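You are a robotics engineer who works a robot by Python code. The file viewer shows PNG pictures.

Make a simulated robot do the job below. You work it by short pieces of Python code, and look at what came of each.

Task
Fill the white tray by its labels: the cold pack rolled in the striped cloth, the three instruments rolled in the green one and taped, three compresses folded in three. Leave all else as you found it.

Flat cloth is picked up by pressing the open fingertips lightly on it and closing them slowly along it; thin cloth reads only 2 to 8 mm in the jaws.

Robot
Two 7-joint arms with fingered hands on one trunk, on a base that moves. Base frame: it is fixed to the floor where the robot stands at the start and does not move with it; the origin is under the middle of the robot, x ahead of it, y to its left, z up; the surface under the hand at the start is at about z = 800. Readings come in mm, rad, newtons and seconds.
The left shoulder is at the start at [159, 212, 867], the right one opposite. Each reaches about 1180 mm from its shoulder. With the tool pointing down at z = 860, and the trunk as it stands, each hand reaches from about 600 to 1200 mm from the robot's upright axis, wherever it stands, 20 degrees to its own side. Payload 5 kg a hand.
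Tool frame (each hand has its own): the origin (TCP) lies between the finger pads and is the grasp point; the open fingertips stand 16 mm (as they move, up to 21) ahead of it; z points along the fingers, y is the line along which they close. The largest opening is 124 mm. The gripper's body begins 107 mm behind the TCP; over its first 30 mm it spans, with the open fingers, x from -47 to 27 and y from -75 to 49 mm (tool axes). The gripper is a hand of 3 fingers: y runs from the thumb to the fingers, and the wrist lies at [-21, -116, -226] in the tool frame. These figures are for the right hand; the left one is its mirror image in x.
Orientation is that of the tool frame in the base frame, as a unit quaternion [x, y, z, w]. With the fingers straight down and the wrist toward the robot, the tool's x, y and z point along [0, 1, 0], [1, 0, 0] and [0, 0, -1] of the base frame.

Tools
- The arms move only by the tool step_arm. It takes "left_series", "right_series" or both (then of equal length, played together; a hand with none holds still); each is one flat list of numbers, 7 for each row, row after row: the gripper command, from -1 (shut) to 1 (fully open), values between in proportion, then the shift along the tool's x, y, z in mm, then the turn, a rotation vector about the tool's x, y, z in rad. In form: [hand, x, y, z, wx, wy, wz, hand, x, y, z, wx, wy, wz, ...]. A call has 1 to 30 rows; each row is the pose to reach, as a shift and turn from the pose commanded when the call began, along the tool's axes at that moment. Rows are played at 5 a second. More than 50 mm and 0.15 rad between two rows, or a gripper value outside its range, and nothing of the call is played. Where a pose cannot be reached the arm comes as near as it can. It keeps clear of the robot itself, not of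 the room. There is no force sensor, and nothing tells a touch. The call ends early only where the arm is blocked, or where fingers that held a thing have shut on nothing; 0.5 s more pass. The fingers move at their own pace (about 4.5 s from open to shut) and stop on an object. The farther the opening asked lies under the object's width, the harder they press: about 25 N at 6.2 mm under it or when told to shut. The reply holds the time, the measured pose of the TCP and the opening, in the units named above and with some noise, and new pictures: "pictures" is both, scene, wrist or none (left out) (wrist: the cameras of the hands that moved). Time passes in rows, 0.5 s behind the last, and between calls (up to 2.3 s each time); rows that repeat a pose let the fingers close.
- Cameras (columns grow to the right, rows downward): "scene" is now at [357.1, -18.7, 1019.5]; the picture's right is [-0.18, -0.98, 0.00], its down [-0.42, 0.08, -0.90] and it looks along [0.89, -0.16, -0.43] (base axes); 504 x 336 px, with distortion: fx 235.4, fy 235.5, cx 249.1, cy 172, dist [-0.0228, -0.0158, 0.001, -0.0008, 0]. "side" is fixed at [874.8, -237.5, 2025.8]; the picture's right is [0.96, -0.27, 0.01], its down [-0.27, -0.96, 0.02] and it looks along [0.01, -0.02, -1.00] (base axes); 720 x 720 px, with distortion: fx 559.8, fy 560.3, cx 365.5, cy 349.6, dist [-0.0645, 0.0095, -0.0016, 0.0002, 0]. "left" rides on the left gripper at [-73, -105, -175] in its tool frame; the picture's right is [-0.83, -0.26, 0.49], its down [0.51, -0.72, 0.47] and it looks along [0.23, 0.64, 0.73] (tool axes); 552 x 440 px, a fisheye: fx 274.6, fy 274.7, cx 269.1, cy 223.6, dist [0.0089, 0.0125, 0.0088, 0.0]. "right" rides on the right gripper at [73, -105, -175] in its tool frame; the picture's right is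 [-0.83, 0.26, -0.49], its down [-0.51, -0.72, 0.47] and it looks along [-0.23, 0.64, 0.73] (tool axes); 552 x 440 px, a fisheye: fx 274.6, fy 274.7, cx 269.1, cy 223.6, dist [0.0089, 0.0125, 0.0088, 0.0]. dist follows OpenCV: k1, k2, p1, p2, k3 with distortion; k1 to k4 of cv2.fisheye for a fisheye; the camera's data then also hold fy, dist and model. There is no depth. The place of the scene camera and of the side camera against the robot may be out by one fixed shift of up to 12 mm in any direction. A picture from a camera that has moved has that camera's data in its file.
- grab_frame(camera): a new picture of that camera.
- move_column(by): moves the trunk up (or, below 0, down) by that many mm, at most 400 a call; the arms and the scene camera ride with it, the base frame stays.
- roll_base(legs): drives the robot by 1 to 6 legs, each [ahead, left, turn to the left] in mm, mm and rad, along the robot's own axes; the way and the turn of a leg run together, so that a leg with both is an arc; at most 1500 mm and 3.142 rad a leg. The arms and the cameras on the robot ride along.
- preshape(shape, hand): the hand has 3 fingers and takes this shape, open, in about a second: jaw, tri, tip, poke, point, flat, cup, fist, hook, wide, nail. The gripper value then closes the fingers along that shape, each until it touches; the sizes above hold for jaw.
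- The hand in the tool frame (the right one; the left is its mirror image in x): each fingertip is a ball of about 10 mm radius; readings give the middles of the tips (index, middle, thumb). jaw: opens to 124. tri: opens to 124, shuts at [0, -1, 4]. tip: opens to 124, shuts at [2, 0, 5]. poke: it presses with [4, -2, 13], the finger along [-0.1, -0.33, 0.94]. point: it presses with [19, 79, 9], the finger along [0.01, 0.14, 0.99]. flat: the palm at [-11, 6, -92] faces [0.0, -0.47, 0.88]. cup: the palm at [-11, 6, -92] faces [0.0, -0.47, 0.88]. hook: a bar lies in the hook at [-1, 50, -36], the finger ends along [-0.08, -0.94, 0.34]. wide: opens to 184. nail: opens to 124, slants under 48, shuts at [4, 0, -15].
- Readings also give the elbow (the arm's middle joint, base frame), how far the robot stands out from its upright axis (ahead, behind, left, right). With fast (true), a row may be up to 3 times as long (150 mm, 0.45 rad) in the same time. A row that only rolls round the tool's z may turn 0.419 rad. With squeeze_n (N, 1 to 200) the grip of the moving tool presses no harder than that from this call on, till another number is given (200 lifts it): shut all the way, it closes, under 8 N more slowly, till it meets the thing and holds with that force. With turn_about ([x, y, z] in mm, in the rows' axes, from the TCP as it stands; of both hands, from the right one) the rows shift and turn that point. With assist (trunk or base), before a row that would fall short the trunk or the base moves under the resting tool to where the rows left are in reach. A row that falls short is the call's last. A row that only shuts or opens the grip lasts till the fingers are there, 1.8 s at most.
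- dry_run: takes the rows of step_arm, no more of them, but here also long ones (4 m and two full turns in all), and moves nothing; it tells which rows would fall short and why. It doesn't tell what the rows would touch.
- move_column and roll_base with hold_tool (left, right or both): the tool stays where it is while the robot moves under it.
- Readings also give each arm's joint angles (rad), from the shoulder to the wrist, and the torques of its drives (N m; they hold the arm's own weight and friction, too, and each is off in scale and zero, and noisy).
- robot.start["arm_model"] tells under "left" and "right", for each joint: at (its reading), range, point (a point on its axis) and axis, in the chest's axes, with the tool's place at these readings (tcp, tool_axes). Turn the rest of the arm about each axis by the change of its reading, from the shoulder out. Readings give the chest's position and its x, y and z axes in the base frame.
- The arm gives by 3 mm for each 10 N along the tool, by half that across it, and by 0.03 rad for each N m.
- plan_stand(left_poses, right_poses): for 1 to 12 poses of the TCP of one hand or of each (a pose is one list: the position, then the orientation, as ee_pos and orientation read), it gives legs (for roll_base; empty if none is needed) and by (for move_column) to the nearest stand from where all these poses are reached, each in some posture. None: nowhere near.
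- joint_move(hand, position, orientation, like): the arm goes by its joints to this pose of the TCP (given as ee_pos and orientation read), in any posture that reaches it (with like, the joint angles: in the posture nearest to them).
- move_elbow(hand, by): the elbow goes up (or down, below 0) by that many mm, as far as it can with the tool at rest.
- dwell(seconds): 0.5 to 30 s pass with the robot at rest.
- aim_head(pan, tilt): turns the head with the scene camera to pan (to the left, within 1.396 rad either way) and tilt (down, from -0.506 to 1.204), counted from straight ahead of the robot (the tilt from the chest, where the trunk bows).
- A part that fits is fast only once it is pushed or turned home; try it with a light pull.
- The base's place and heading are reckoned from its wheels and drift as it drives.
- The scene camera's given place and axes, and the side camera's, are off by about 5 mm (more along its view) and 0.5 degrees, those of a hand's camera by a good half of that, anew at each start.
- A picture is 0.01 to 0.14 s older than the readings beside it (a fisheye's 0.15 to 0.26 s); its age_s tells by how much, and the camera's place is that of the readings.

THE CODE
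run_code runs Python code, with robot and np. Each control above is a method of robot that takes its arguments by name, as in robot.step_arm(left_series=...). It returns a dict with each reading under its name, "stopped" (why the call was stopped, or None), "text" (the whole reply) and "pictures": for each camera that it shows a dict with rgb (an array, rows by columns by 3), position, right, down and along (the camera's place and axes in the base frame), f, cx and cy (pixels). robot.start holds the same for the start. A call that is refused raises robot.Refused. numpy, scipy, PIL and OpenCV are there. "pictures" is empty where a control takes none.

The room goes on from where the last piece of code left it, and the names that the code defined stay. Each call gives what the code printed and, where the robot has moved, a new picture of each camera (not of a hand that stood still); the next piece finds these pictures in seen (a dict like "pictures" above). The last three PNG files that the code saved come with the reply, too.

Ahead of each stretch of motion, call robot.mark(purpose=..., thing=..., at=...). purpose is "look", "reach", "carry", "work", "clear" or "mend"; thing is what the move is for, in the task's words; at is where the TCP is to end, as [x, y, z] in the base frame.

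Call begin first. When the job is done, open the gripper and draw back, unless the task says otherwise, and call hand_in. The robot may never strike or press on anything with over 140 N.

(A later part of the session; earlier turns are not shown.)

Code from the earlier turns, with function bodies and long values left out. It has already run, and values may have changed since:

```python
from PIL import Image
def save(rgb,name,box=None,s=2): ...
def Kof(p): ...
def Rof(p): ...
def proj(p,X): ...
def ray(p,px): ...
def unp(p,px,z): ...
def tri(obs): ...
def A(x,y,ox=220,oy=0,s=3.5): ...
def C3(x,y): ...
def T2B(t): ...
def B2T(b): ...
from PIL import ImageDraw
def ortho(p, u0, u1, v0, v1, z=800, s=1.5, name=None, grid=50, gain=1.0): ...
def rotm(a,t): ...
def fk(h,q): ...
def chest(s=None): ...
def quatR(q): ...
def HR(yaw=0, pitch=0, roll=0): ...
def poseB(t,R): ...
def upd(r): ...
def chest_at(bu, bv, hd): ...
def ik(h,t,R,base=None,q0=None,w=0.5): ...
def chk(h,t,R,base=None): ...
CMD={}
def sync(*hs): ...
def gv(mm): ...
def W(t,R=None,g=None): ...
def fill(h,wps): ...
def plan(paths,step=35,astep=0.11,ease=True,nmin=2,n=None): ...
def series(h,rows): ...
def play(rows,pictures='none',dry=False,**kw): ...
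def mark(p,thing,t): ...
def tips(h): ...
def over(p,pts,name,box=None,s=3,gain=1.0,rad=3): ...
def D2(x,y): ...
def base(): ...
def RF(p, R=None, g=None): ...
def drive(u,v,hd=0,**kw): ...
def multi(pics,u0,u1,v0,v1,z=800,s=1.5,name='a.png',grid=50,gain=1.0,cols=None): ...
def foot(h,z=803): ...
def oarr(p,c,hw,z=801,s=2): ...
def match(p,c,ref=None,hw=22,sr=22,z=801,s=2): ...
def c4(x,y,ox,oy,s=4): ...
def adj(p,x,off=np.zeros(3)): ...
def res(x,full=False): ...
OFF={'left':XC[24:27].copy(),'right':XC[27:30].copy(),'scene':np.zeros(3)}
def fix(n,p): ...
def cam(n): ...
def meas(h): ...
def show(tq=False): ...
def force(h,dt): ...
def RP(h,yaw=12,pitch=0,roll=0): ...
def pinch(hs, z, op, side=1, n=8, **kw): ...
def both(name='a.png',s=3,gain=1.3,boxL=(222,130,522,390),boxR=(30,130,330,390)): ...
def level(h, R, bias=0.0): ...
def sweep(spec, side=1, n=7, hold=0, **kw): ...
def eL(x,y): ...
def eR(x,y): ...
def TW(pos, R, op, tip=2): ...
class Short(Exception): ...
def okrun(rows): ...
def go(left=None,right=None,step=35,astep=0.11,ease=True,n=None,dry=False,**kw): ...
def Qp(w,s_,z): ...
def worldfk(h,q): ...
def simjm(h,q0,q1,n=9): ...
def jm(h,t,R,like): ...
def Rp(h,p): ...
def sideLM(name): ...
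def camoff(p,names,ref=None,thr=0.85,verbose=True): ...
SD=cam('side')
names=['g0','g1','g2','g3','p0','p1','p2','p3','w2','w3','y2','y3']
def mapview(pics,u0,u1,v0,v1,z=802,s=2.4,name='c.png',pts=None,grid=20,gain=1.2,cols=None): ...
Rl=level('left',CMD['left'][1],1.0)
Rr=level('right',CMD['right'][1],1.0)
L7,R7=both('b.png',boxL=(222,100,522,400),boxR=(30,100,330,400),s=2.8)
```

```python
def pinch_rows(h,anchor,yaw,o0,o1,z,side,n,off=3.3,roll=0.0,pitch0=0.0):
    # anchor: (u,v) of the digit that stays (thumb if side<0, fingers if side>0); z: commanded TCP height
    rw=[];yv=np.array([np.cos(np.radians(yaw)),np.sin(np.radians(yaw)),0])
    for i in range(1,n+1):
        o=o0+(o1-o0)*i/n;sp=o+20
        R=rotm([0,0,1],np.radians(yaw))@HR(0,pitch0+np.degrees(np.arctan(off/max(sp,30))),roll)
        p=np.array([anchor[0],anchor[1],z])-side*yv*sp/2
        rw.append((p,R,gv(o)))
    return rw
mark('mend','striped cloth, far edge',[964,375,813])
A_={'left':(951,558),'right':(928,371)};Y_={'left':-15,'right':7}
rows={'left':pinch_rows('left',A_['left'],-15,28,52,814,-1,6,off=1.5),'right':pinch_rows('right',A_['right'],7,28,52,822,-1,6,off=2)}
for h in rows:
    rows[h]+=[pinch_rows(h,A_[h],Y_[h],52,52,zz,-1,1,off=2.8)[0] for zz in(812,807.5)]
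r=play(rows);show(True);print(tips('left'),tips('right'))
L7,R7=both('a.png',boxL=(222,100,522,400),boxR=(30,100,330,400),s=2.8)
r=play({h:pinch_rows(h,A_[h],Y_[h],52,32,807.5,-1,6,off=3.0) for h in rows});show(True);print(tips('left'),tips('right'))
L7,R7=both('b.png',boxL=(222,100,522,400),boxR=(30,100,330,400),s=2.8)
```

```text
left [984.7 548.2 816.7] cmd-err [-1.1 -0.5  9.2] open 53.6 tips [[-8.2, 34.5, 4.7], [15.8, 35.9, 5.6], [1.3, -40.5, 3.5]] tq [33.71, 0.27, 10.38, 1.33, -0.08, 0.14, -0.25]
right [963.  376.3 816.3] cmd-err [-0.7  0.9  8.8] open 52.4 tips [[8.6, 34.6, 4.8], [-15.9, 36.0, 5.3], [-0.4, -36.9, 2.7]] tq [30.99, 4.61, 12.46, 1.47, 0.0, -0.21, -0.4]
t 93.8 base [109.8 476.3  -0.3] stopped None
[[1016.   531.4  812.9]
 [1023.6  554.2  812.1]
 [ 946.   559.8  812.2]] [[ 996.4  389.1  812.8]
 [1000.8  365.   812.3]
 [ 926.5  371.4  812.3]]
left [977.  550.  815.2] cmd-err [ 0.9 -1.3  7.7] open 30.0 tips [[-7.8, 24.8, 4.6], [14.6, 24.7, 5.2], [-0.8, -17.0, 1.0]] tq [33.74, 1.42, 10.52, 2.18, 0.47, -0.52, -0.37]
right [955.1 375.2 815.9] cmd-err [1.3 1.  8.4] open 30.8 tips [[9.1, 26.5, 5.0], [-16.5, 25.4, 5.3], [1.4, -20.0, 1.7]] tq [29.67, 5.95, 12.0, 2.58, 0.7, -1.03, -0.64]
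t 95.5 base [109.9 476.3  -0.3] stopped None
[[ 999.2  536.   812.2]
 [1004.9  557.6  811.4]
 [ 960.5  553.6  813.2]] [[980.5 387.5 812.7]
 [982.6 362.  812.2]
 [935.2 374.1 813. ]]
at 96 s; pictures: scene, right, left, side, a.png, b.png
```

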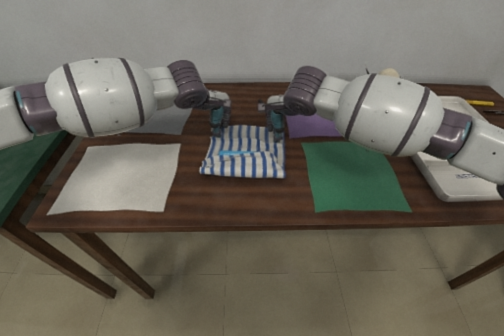

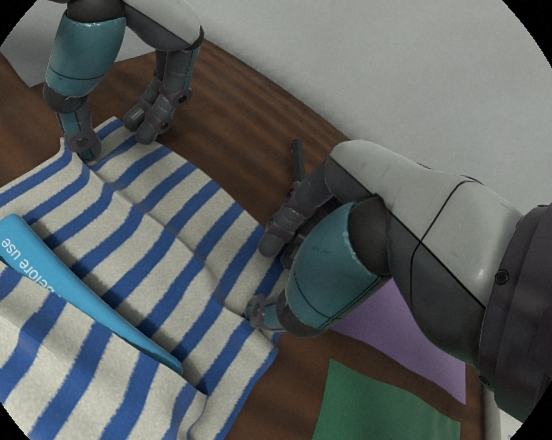

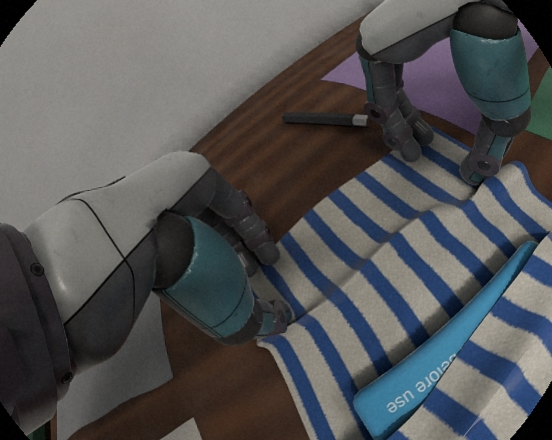

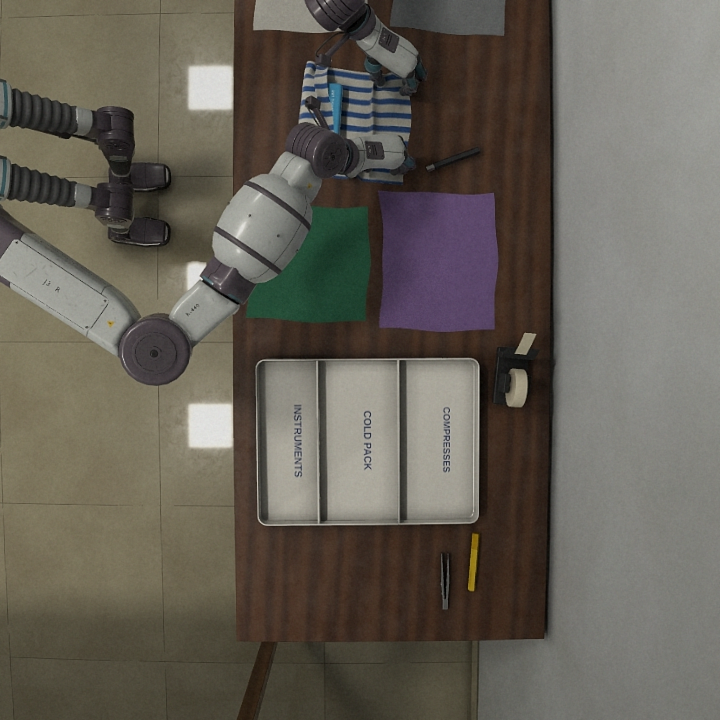

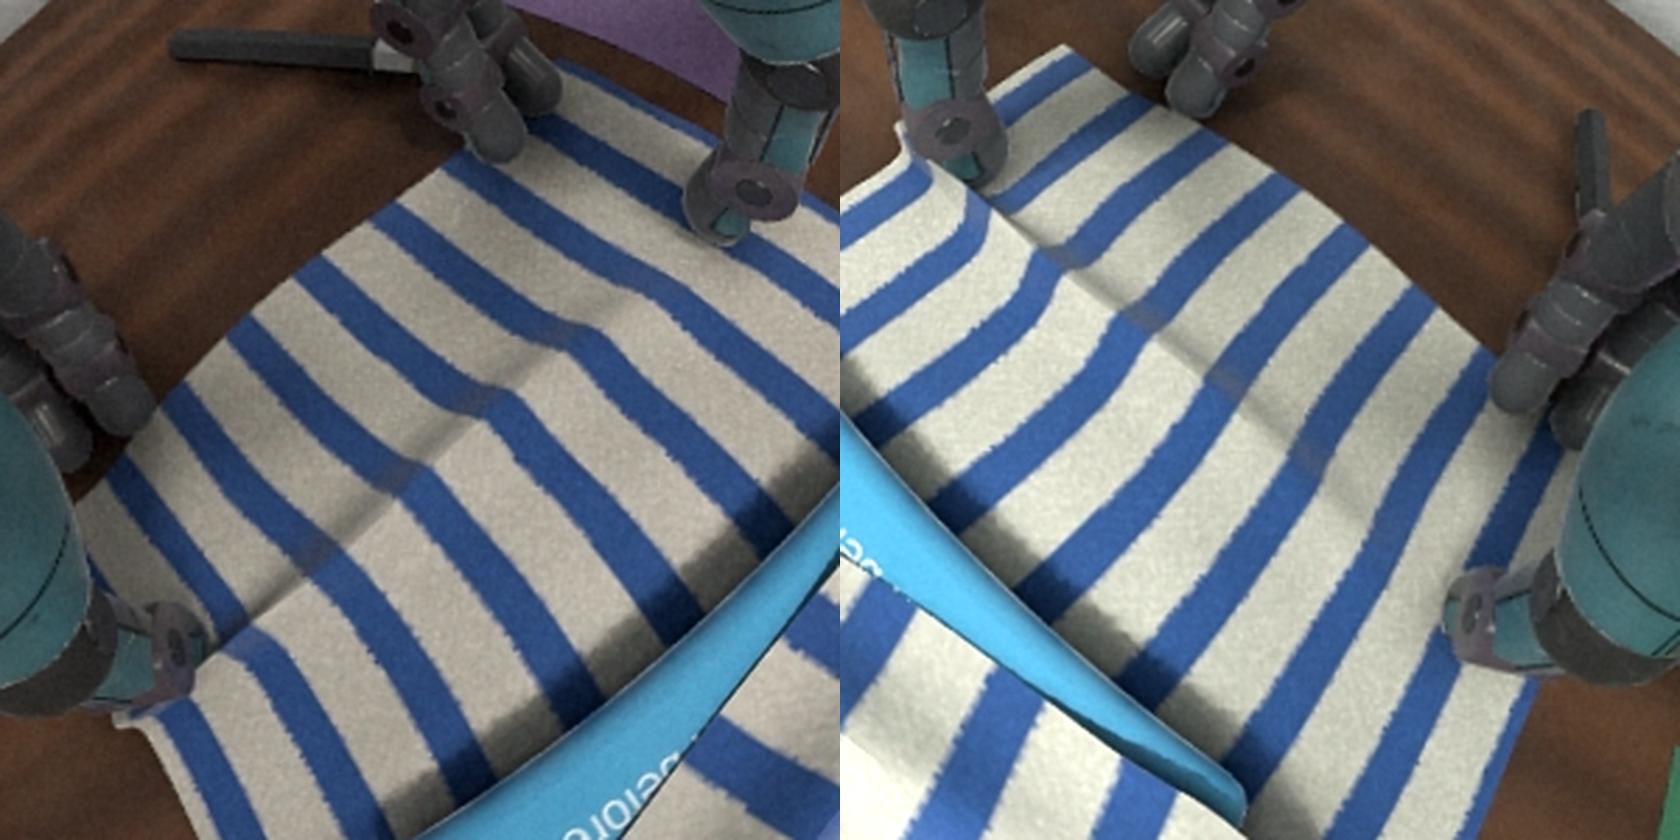

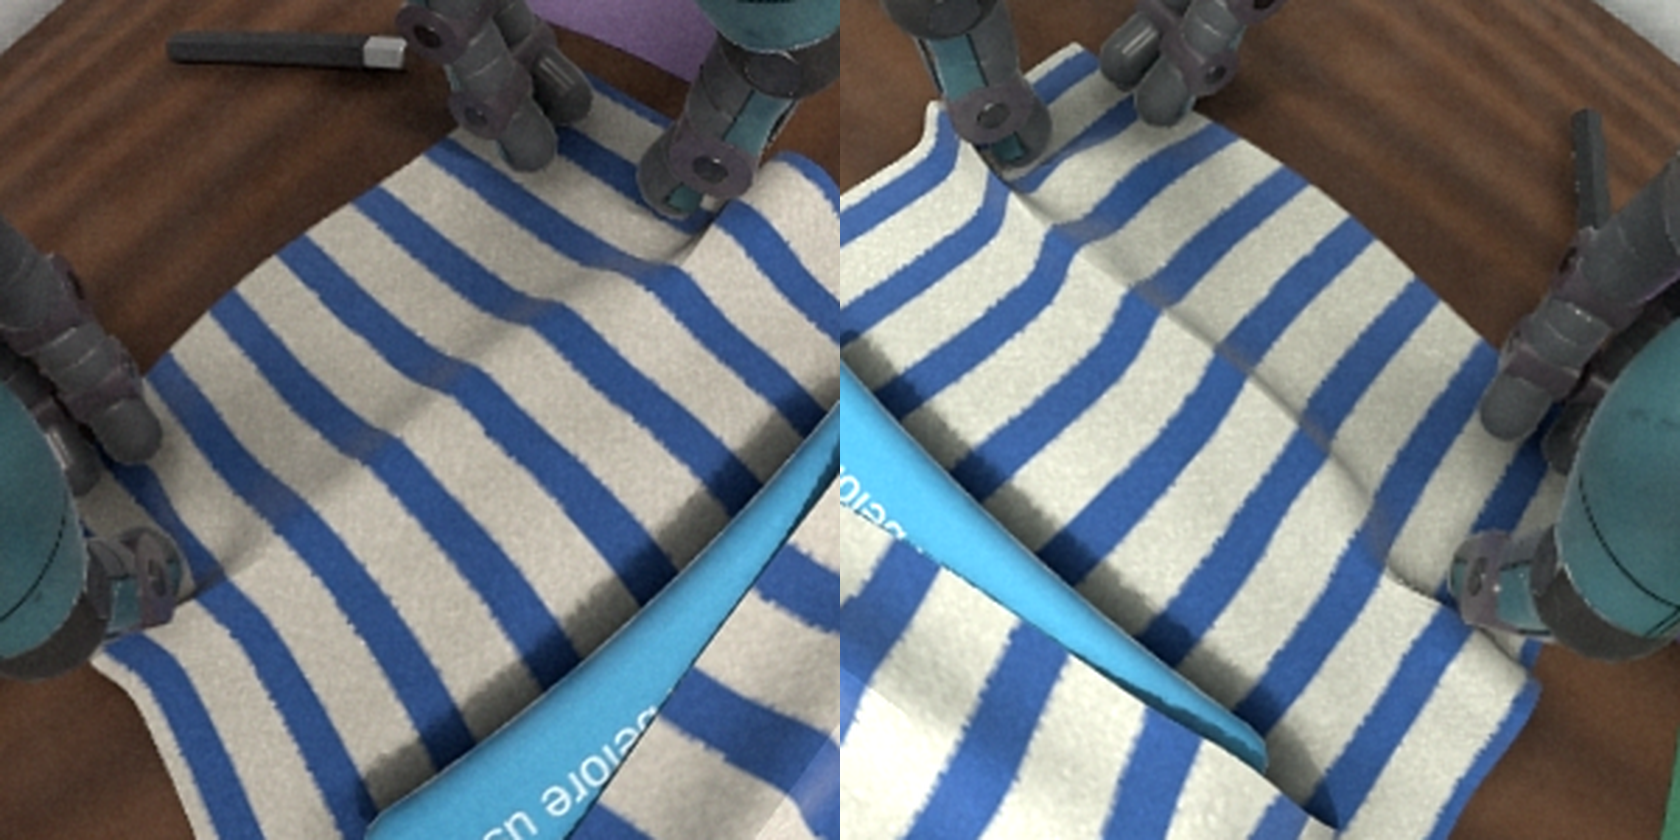

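```python
def FW(pos,yaw,op,dth,roll=0.0):
    # fingers' tip middle at pos, thumb tip dth mm higher
    sp=op+20;pit=np.degrees(np.arcsin(np.clip((2.2-dth)/sp,-.9,.9)));R=rotm([0,0,1],np.radians(yaw))@HR(0,pit,roll)
    return W(np.array(pos,float)-R@np.array([0,sp/2,5.]),R,gv(op))
def yv(y): return np.array([np.cos(np.radians(y)),np.sin(np.radians(y)),0])
F0={h:np.r_[(CMD[h][0]+CMD[h][1]@np.array([0,26,5.]))[:2],809.5] for h in Y_};print(F0)
mark('mend','striped cloth, far edge',[935,369,815])
p={h:[FW(F0[h],Y_[h],34,12),FW(F0[h],Y_[h],48,22),FW(F0[h],Y_[h],66,20),FW(F0[h],Y_[h],76,10),FW(F0[h],Y_[h],76,3)] for h in Y_}
r=go(**p,n=12);show();print(tips('left'),tips('right'))
L7,R7=both('a.png',boxL=(222,100,522,400),boxR=(30,100,330,400),s=2.8)
mark('work','striped cloth, far edge',[935,369,815])
p={h:[FW(F0[h]-yv(Y_[h])*18,Y_[h],52,2.5),FW(F0[h]-yv(Y_[h])*24,Y_[h],26,1.5)] for h in Y_}
r=go(**p,n=11,ease=False);show();print(tips('left'),tips('right'))
L7,R7=both('b.png',boxL=(222,100,522,400),boxR=(30,100,330,400),s=2.8)
```

```text
{'left': array([1001.5,  544.5,  809.5]), 'right': array([979.9, 377.4, 809.5])}
left [954.6 556.7 816.3] cmd-err [-0.5 -0.1  1.4] open 77.1 tips [[-9.3, 51.8, 5.1], [15.2, 47.7, 4.1], [0.9, -50.0, 4.2]] 
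right [932.4 372.  816.4] cmd-err [0.2 0.5 1.5] open 75.2 tips [[8.7, 46.7, 5.4], [-15.9, 49.7, 4.5], [0.3, -48.4, 3.5]] 
t 100.1 base [109.8 476.3  -0.3] stopped None
[[1002.3  534.6  810.9]
 [1004.6  559.3  811.9]
 [ 906.5  570.3  812.4]] [[977.6 386.5 810.9]
 [983.7 362.5 811.8]
 [884.4 366.2 813.1]]
left [956.2 556.8 814.9] cmd-err [0.2 0.1 0.8] open 18.2 tips [[-9.5, 15.9, 1.4], [16.1, 17.1, 3.7], [-1.0, -8.2, -0.1]] 
right [933.  372.5 815.2] cmd-err [-0.1  0.8  1.1] open 23.6 tips [[7.9, 16.2, 4.0], [-15.4, 21.1, 3.7], [1.0, -13.4, 0.5]] 
t 103.7 base [109.8 476.3  -0.3] stopped None
[[969.1 543.5 813.7]
 [976.9 567.9 811.3]
 [948.  557.9 815. ]] [[948.2 382.4 811.6]
 [955.9 359.9 811.8]
 [919.6 371.8 814.5]]
at 104 s; pictures: scene, right, left, side, a.png, b.png
```

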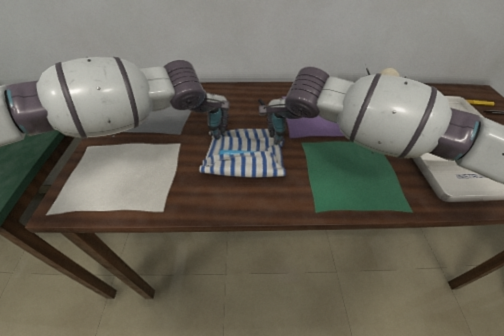

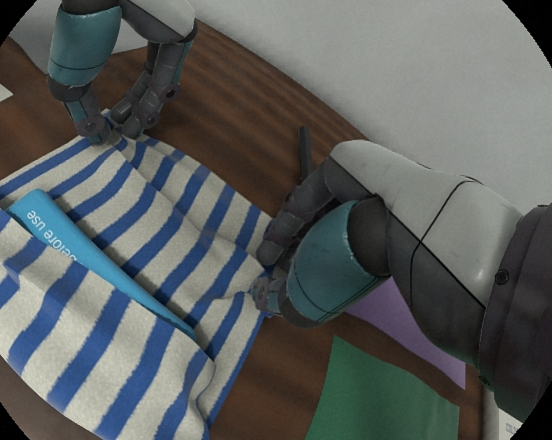

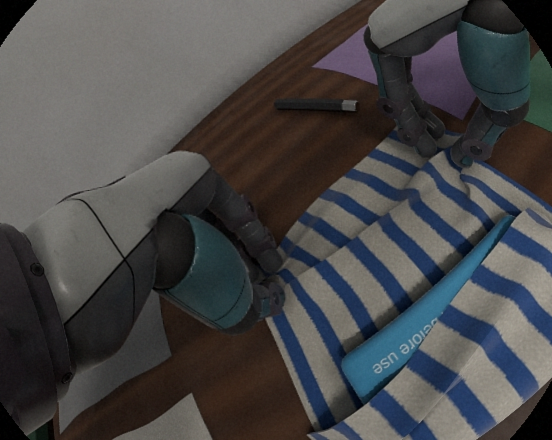

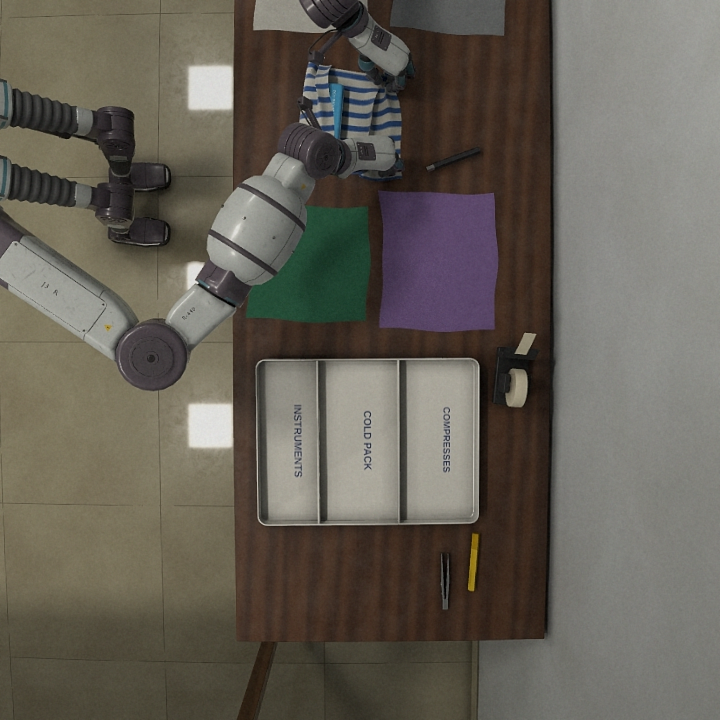

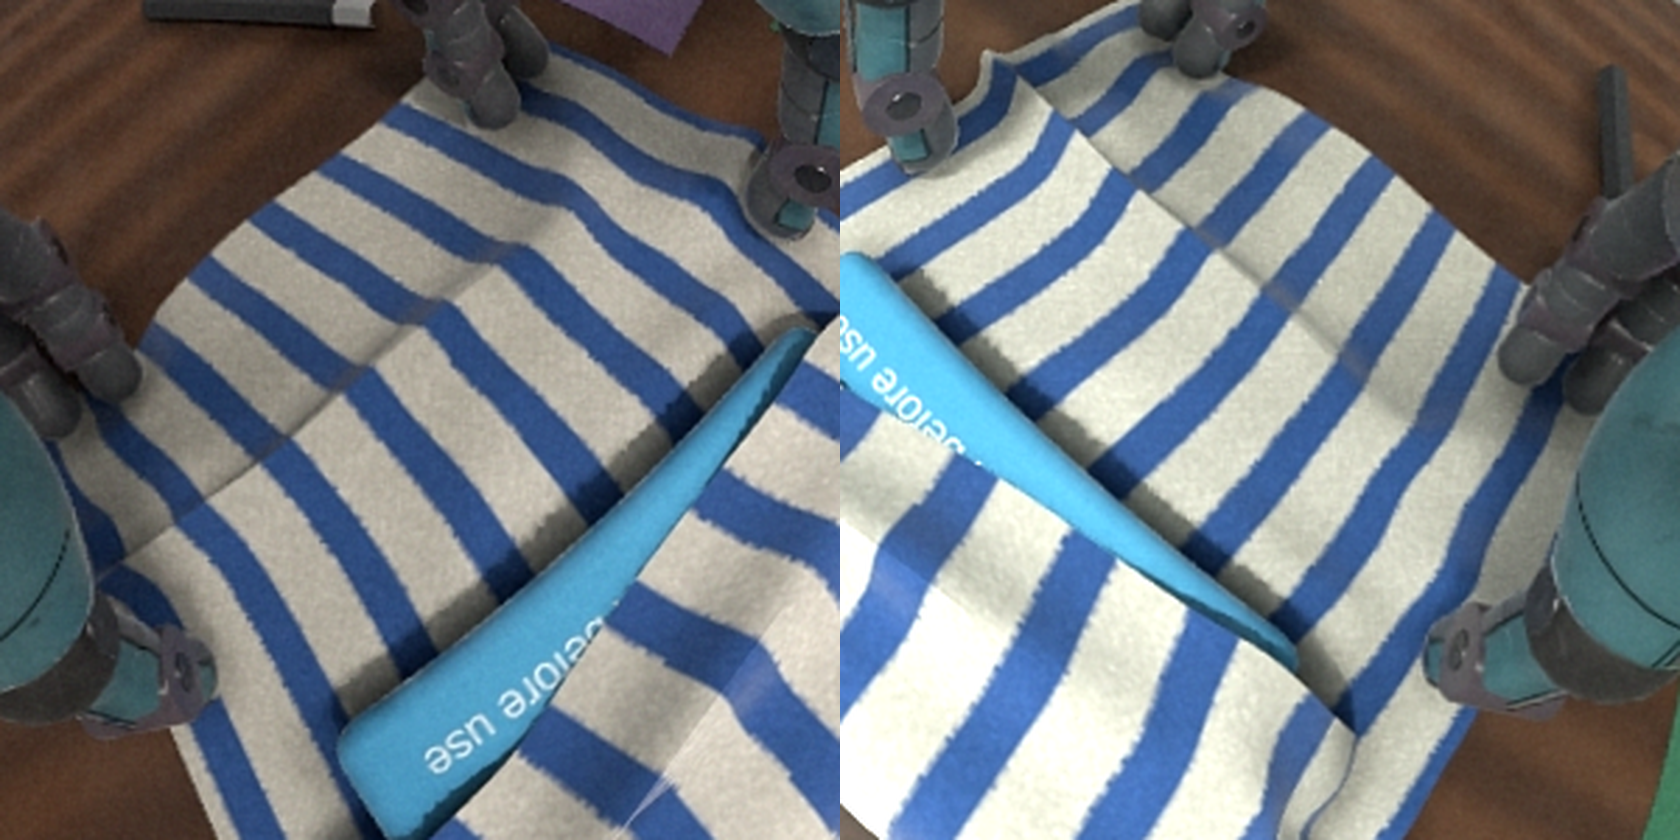

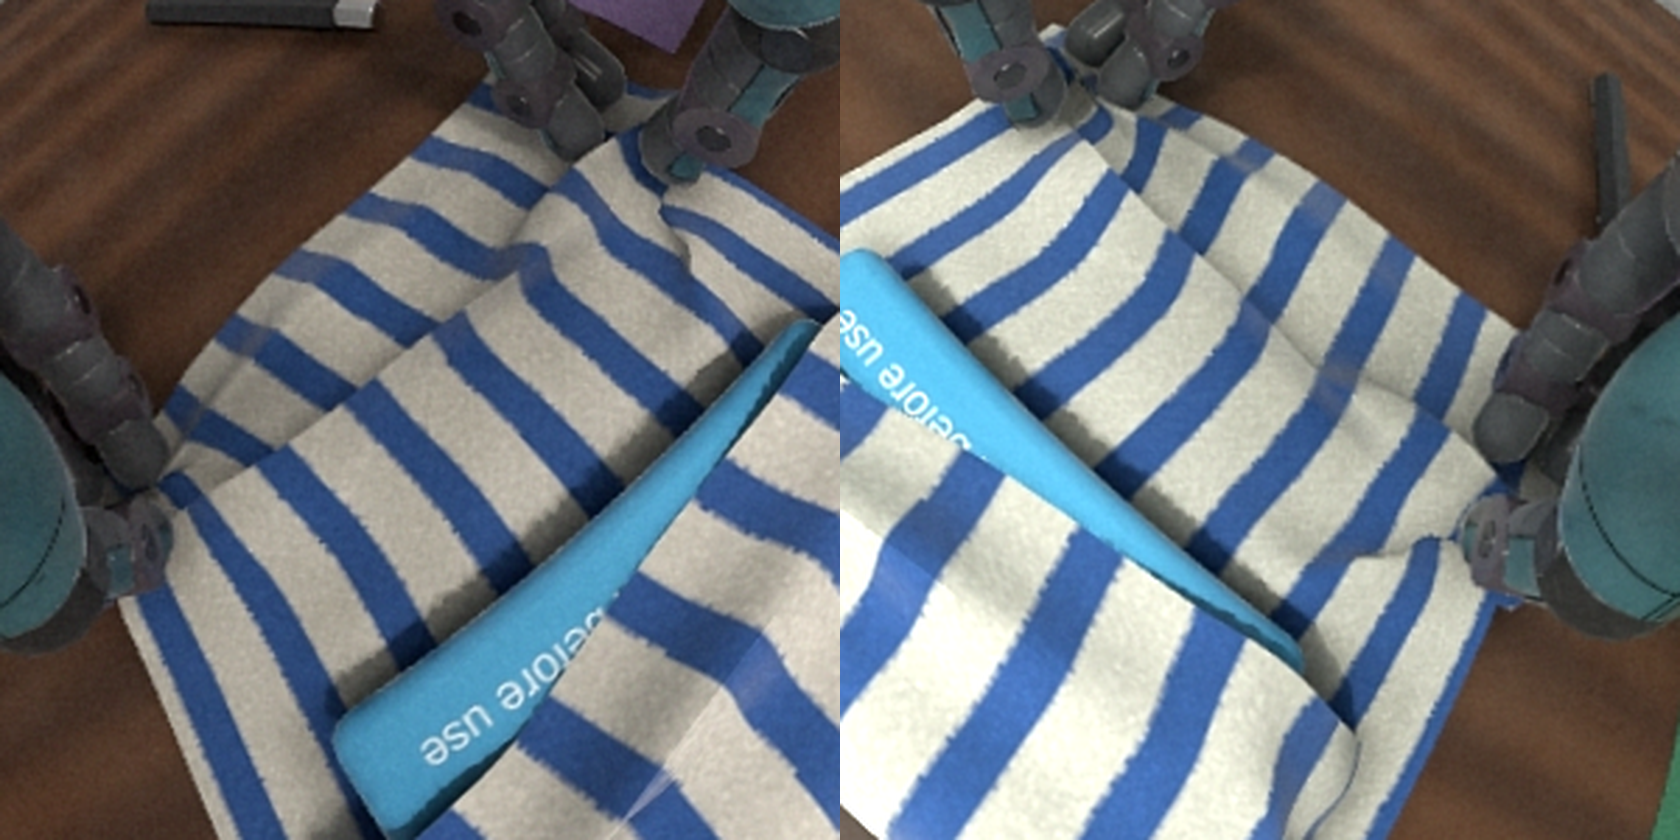

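```python
l=CMD['left'][0];q=CMD['right'][0]
r=go(left=[W([l[0],l[1],814],None,-1)],right=[W([q[0],q[1],814],None,-1)],n=6,ease=False,squeeze_n=20);show()
mark('work','striped cloth, far flap',[802,382,856])
def RY(yaw,pitch,roll=0): return rotm([0,1,0],-np.radians(pitch))@HR(yaw,0,roll)
lw=[W([948,557,838]),W([905,560,872],RY(-15,8)),W([855,563,872],RY(-15,16)),W([815,566,857],RY(-15,22))]
rw=[W([926,373,836]),W([888,376,868],RY(7,8)),W([842,379,869],RY(7,16)),W([802,382,856],RY(7,22))]
r=go(left=lw,right=rw,step=17,astep=0.07);show()
L7,R7=both('b.png',boxL=(222,100,522,400),boxR=(30,100,330,400),s=2.8)
SD=cam('side');ortho(SD,720,960,330,660,z=835,s=3,name='a.png',gain=1.4,grid=20)
```

```text
left [956.2 556.7 815.2] cmd-err [0.2 0.  1.2] open 8.0 tips [[-7.8, 9.9, 3.2], [16.2, 9.7, 3.4], [-0.2, -2.2, -0.2]] 
right [933.3 372.5 815.1] cmd-err [0.2 0.8 1.1] open 8.0 tips [[8.5, 10.1, 3.8], [-15.2, 9.0, 1.4], [0.9, -9.2, 0.9]] 
t 106.9 base [109.8 476.3  -0.3] stopped None
left [815.6 565.5 857.2] cmd-err [ 0.6 -0.5  0.2] open 5.7 tips [[-9.0, 10.4, 4.4], [14.3, 9.3, 2.9], [0.3, -1.8, 0.2]] 
right [802.6 382.4 855.5] cmd-err [ 0.6  0.4 -0.5] open 4.6 tips [[9.0, 10.8, 4.8], [-15.0, 9.4, 2.8], [0.2, -7.5, 1.8]] 
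t 109.9 base [109.9 476.3  -0.3] stopped None
at 110 s; pictures: scene, right, left, side, b.png, a.png
```

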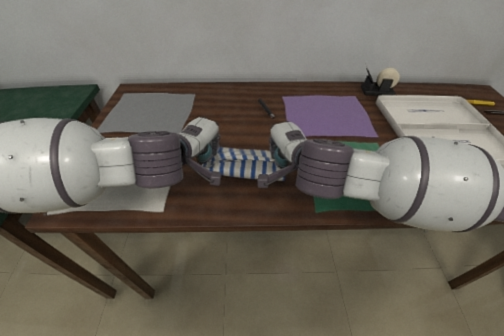

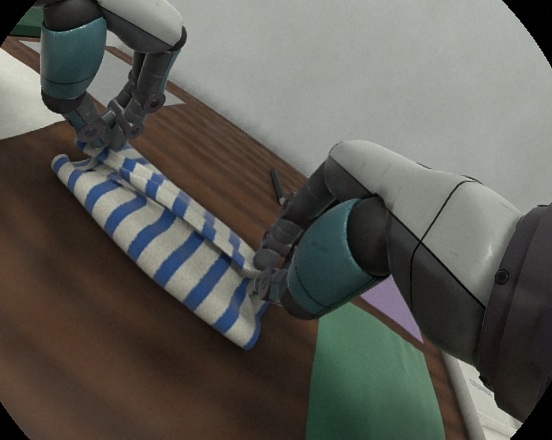

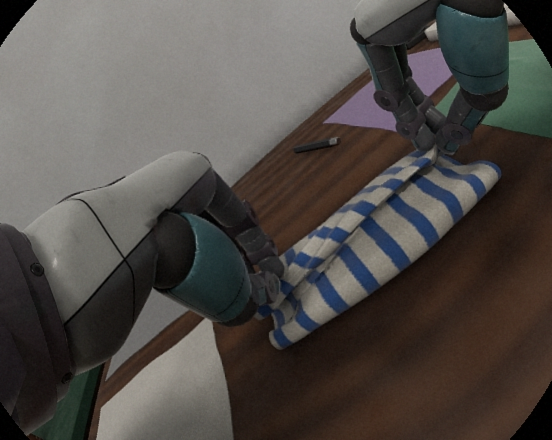

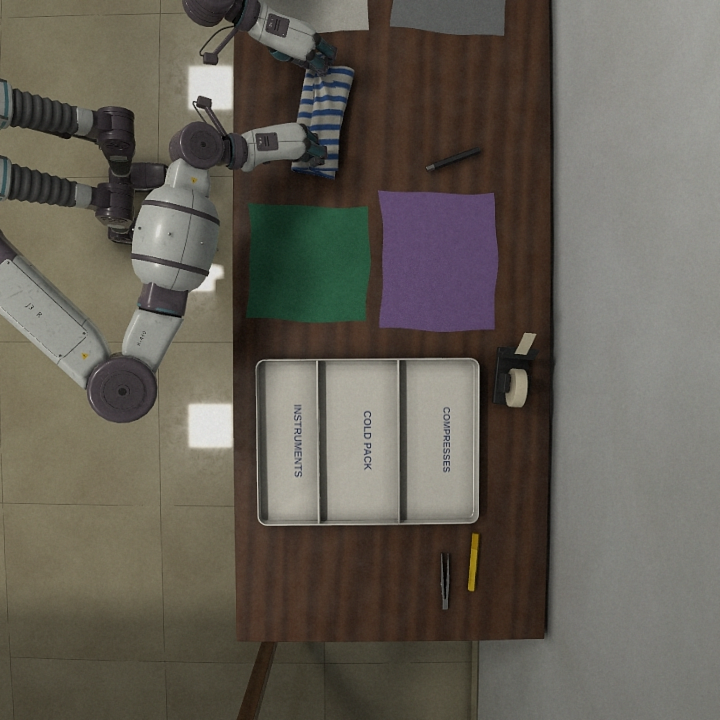

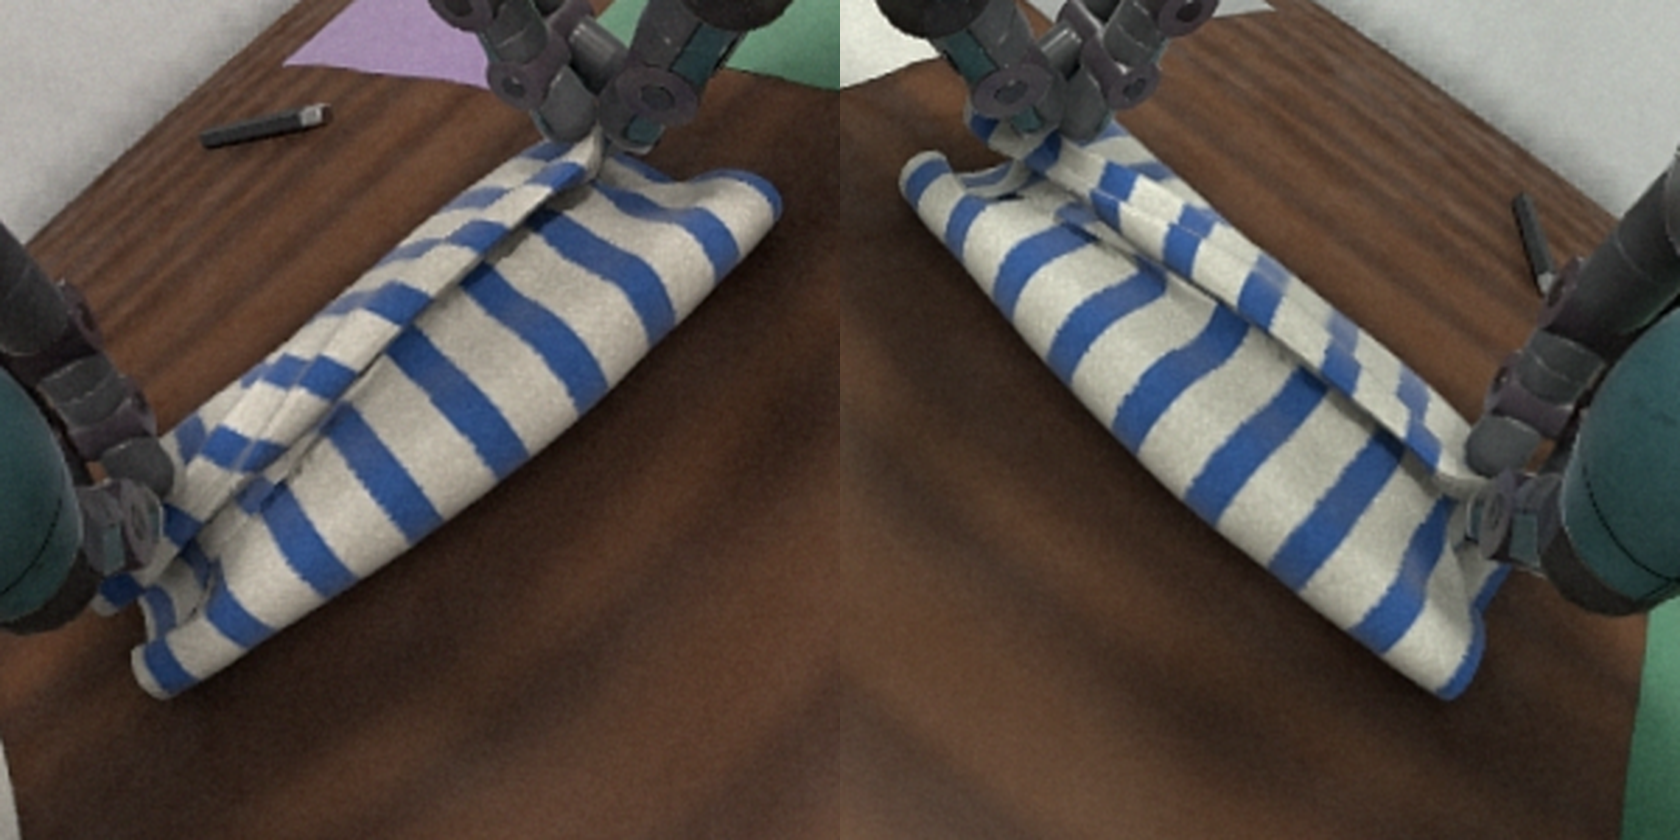

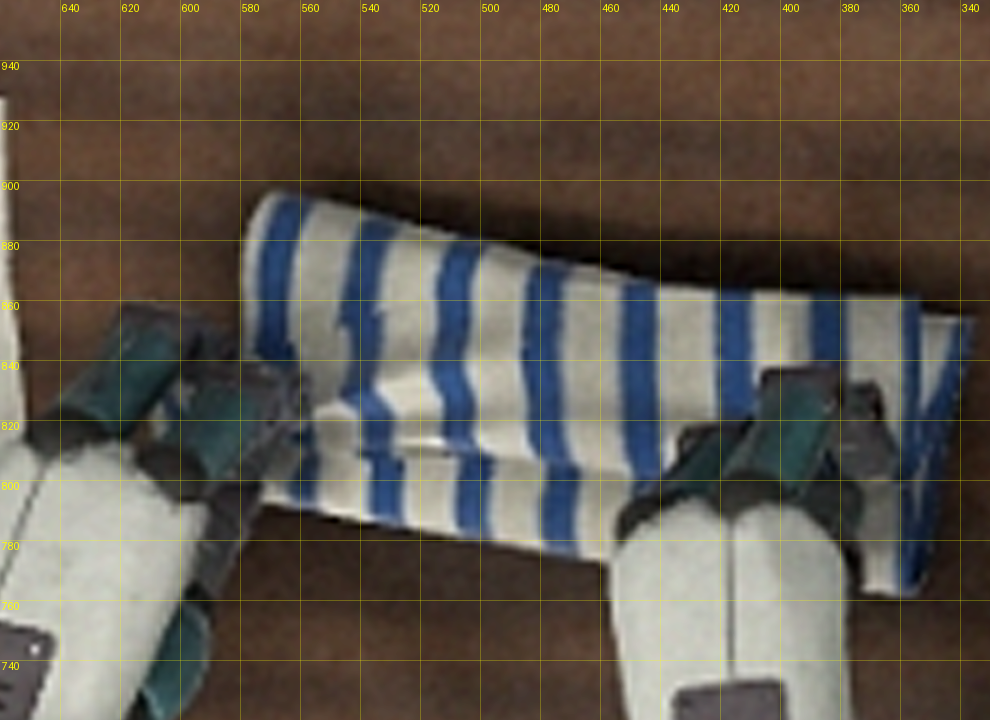

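```python
mark('work','striped cloth, far flap',[778,383,850])
r=go(left=[W([795,568,856],RY(-15,26)),W([772,570,848],RY(-15,32))],right=[W([790,383,855],RY(7,26)),W([776,384,849],RY(7,32))],step=10,astep=0.07);show()
L7,R7=both('b.png',boxL=(222,100,522,400),boxR=(30,100,330,400),s=2.8)
SD=cam('side');ortho(SD,720,960,330,660,z=835,s=3,name='a.png',gain=1.4,grid=20)
```

```text
left [771.9 569.  848.4] cmd-err [-0.1 -1.   0.4] open 5.7 tips [[-9.0, 10.4, 4.4], [14.3, 9.3, 2.9], [0.3, -1.8, 0.2]] 
right [776.8 384.3 849. ] cmd-err [0.8 0.3 0. ] open 4.6 tips [[9.0, 10.8, 4.8], [-15.0, 9.4, 2.8], [0.2, -7.5, 1.8]] 
t 111.6 base [109.9 476.3  -0.3] stopped None
at 112 s; pictures: scene, right, left, side, b.png, a.png
```

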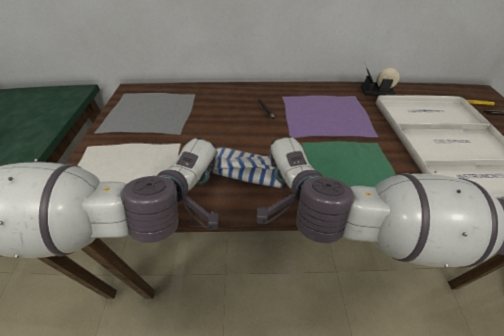

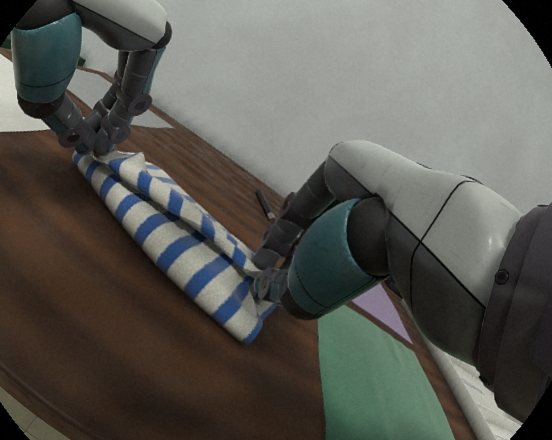

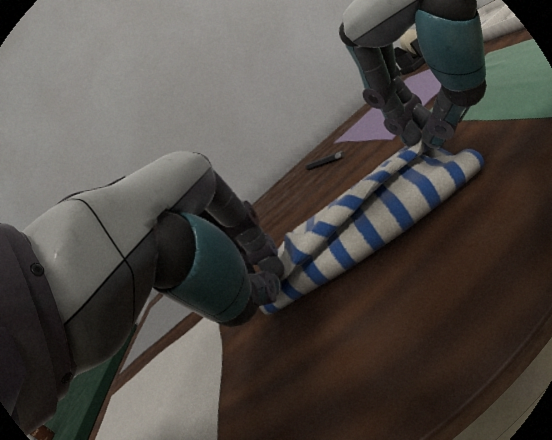

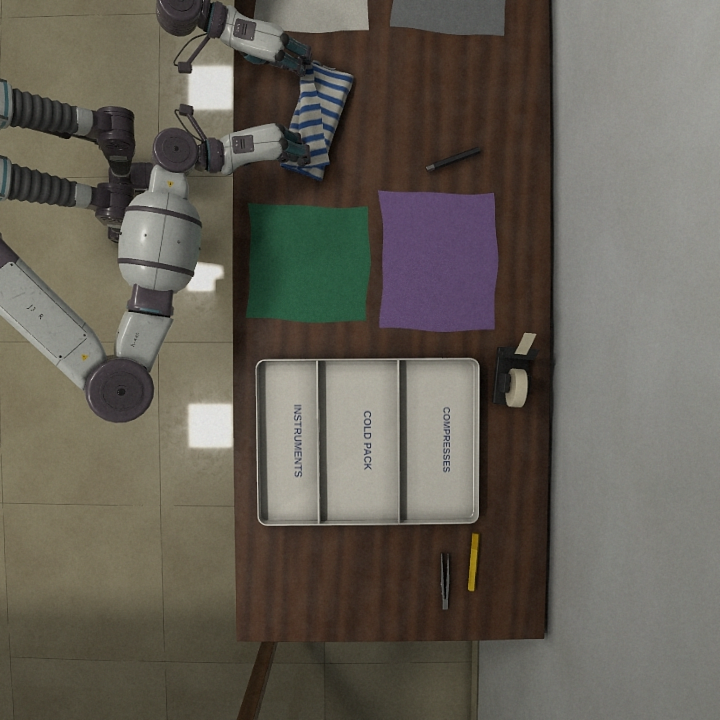

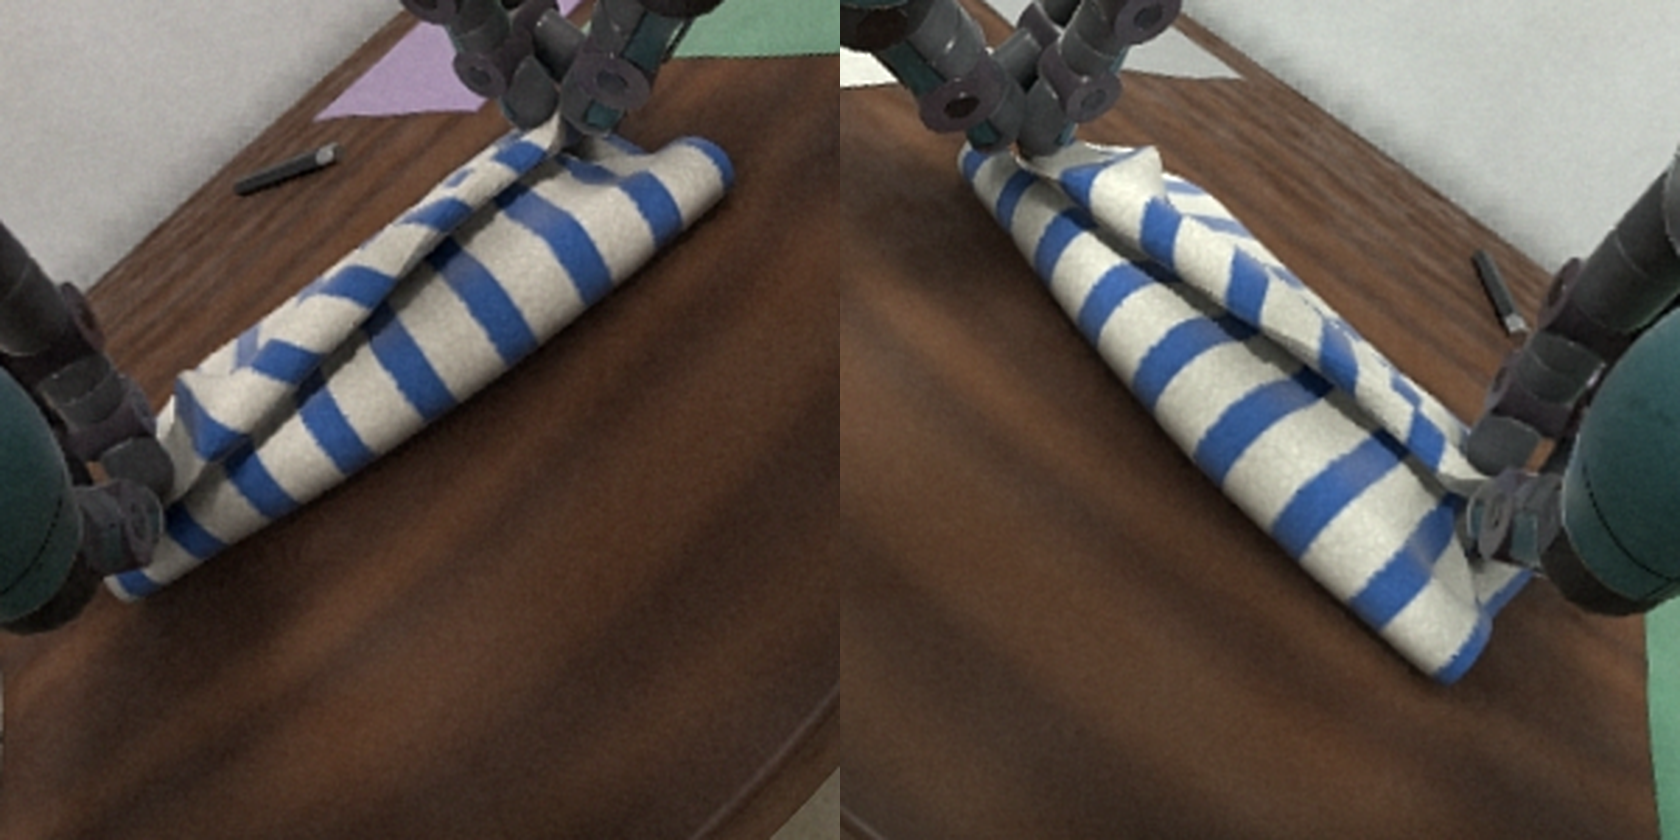

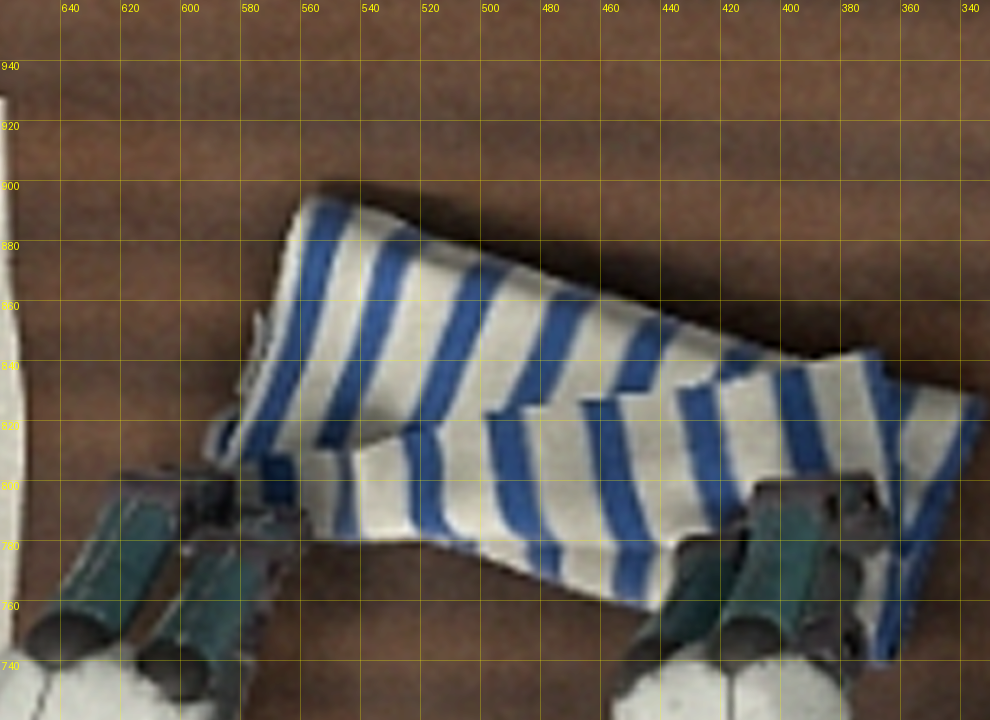

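```python
ang=np.radians(-16);sv=np.array([np.cos(ang),np.sin(ang),0]);wv=np.array([-np.sin(ang),np.cos(ang),0]);O=np.array([816,467,0.])
def Rq(h,p,yaw=12,roll=0): return rotm([0,0,1],ang)@RP(h,yaw,p,roll)
mark('work','striped cloth, far flap',[845,398,845])
r=go(right=[W([777,384,850],None,gv(12)),W([779,384,854],RY(6,24),gv(26)),W([795,384,876],RY(3,8),gv(36)),TW(Qp(-58,66,866),Rq('right',-18),42,0),TW(Qp(-56,66,836),Rq('right',-25),42,0)],n=16);show();print(tips('right'))
L7,R7=both('b.png',boxL=(222,100,522,400),boxR=(30,100,330,400),s=2.8)
SC=cam('scene');save(SC['rgb'],'c.png',(180,120,310,210),9)
```

```text
left [772.2 569.  848.3] cmd-err [ 0.2 -1.   0.3] open 5.7 tips [[-9.0, 10.4, 4.4], [14.3, 9.3, 2.9], [0.3, -1.8, 0.2]] 
right [838.3 395.6 852.9] cmd-err [ 0.4 -0.2 -0.4] open 41.4 tips [[8.6, 30.2, 5.0], [-16.2, 30.4, 5.3], [0.3, -32.1, 4.6]] 
t 115.2 base [109.8 476.3  -0.3] stopped None
[[864.5 403.6 836.8]
 [862.5 379.  834.1]
 [807.2 397.7 862. ]]
at 115 s; pictures: scene, right, side, b.png, c.png
```

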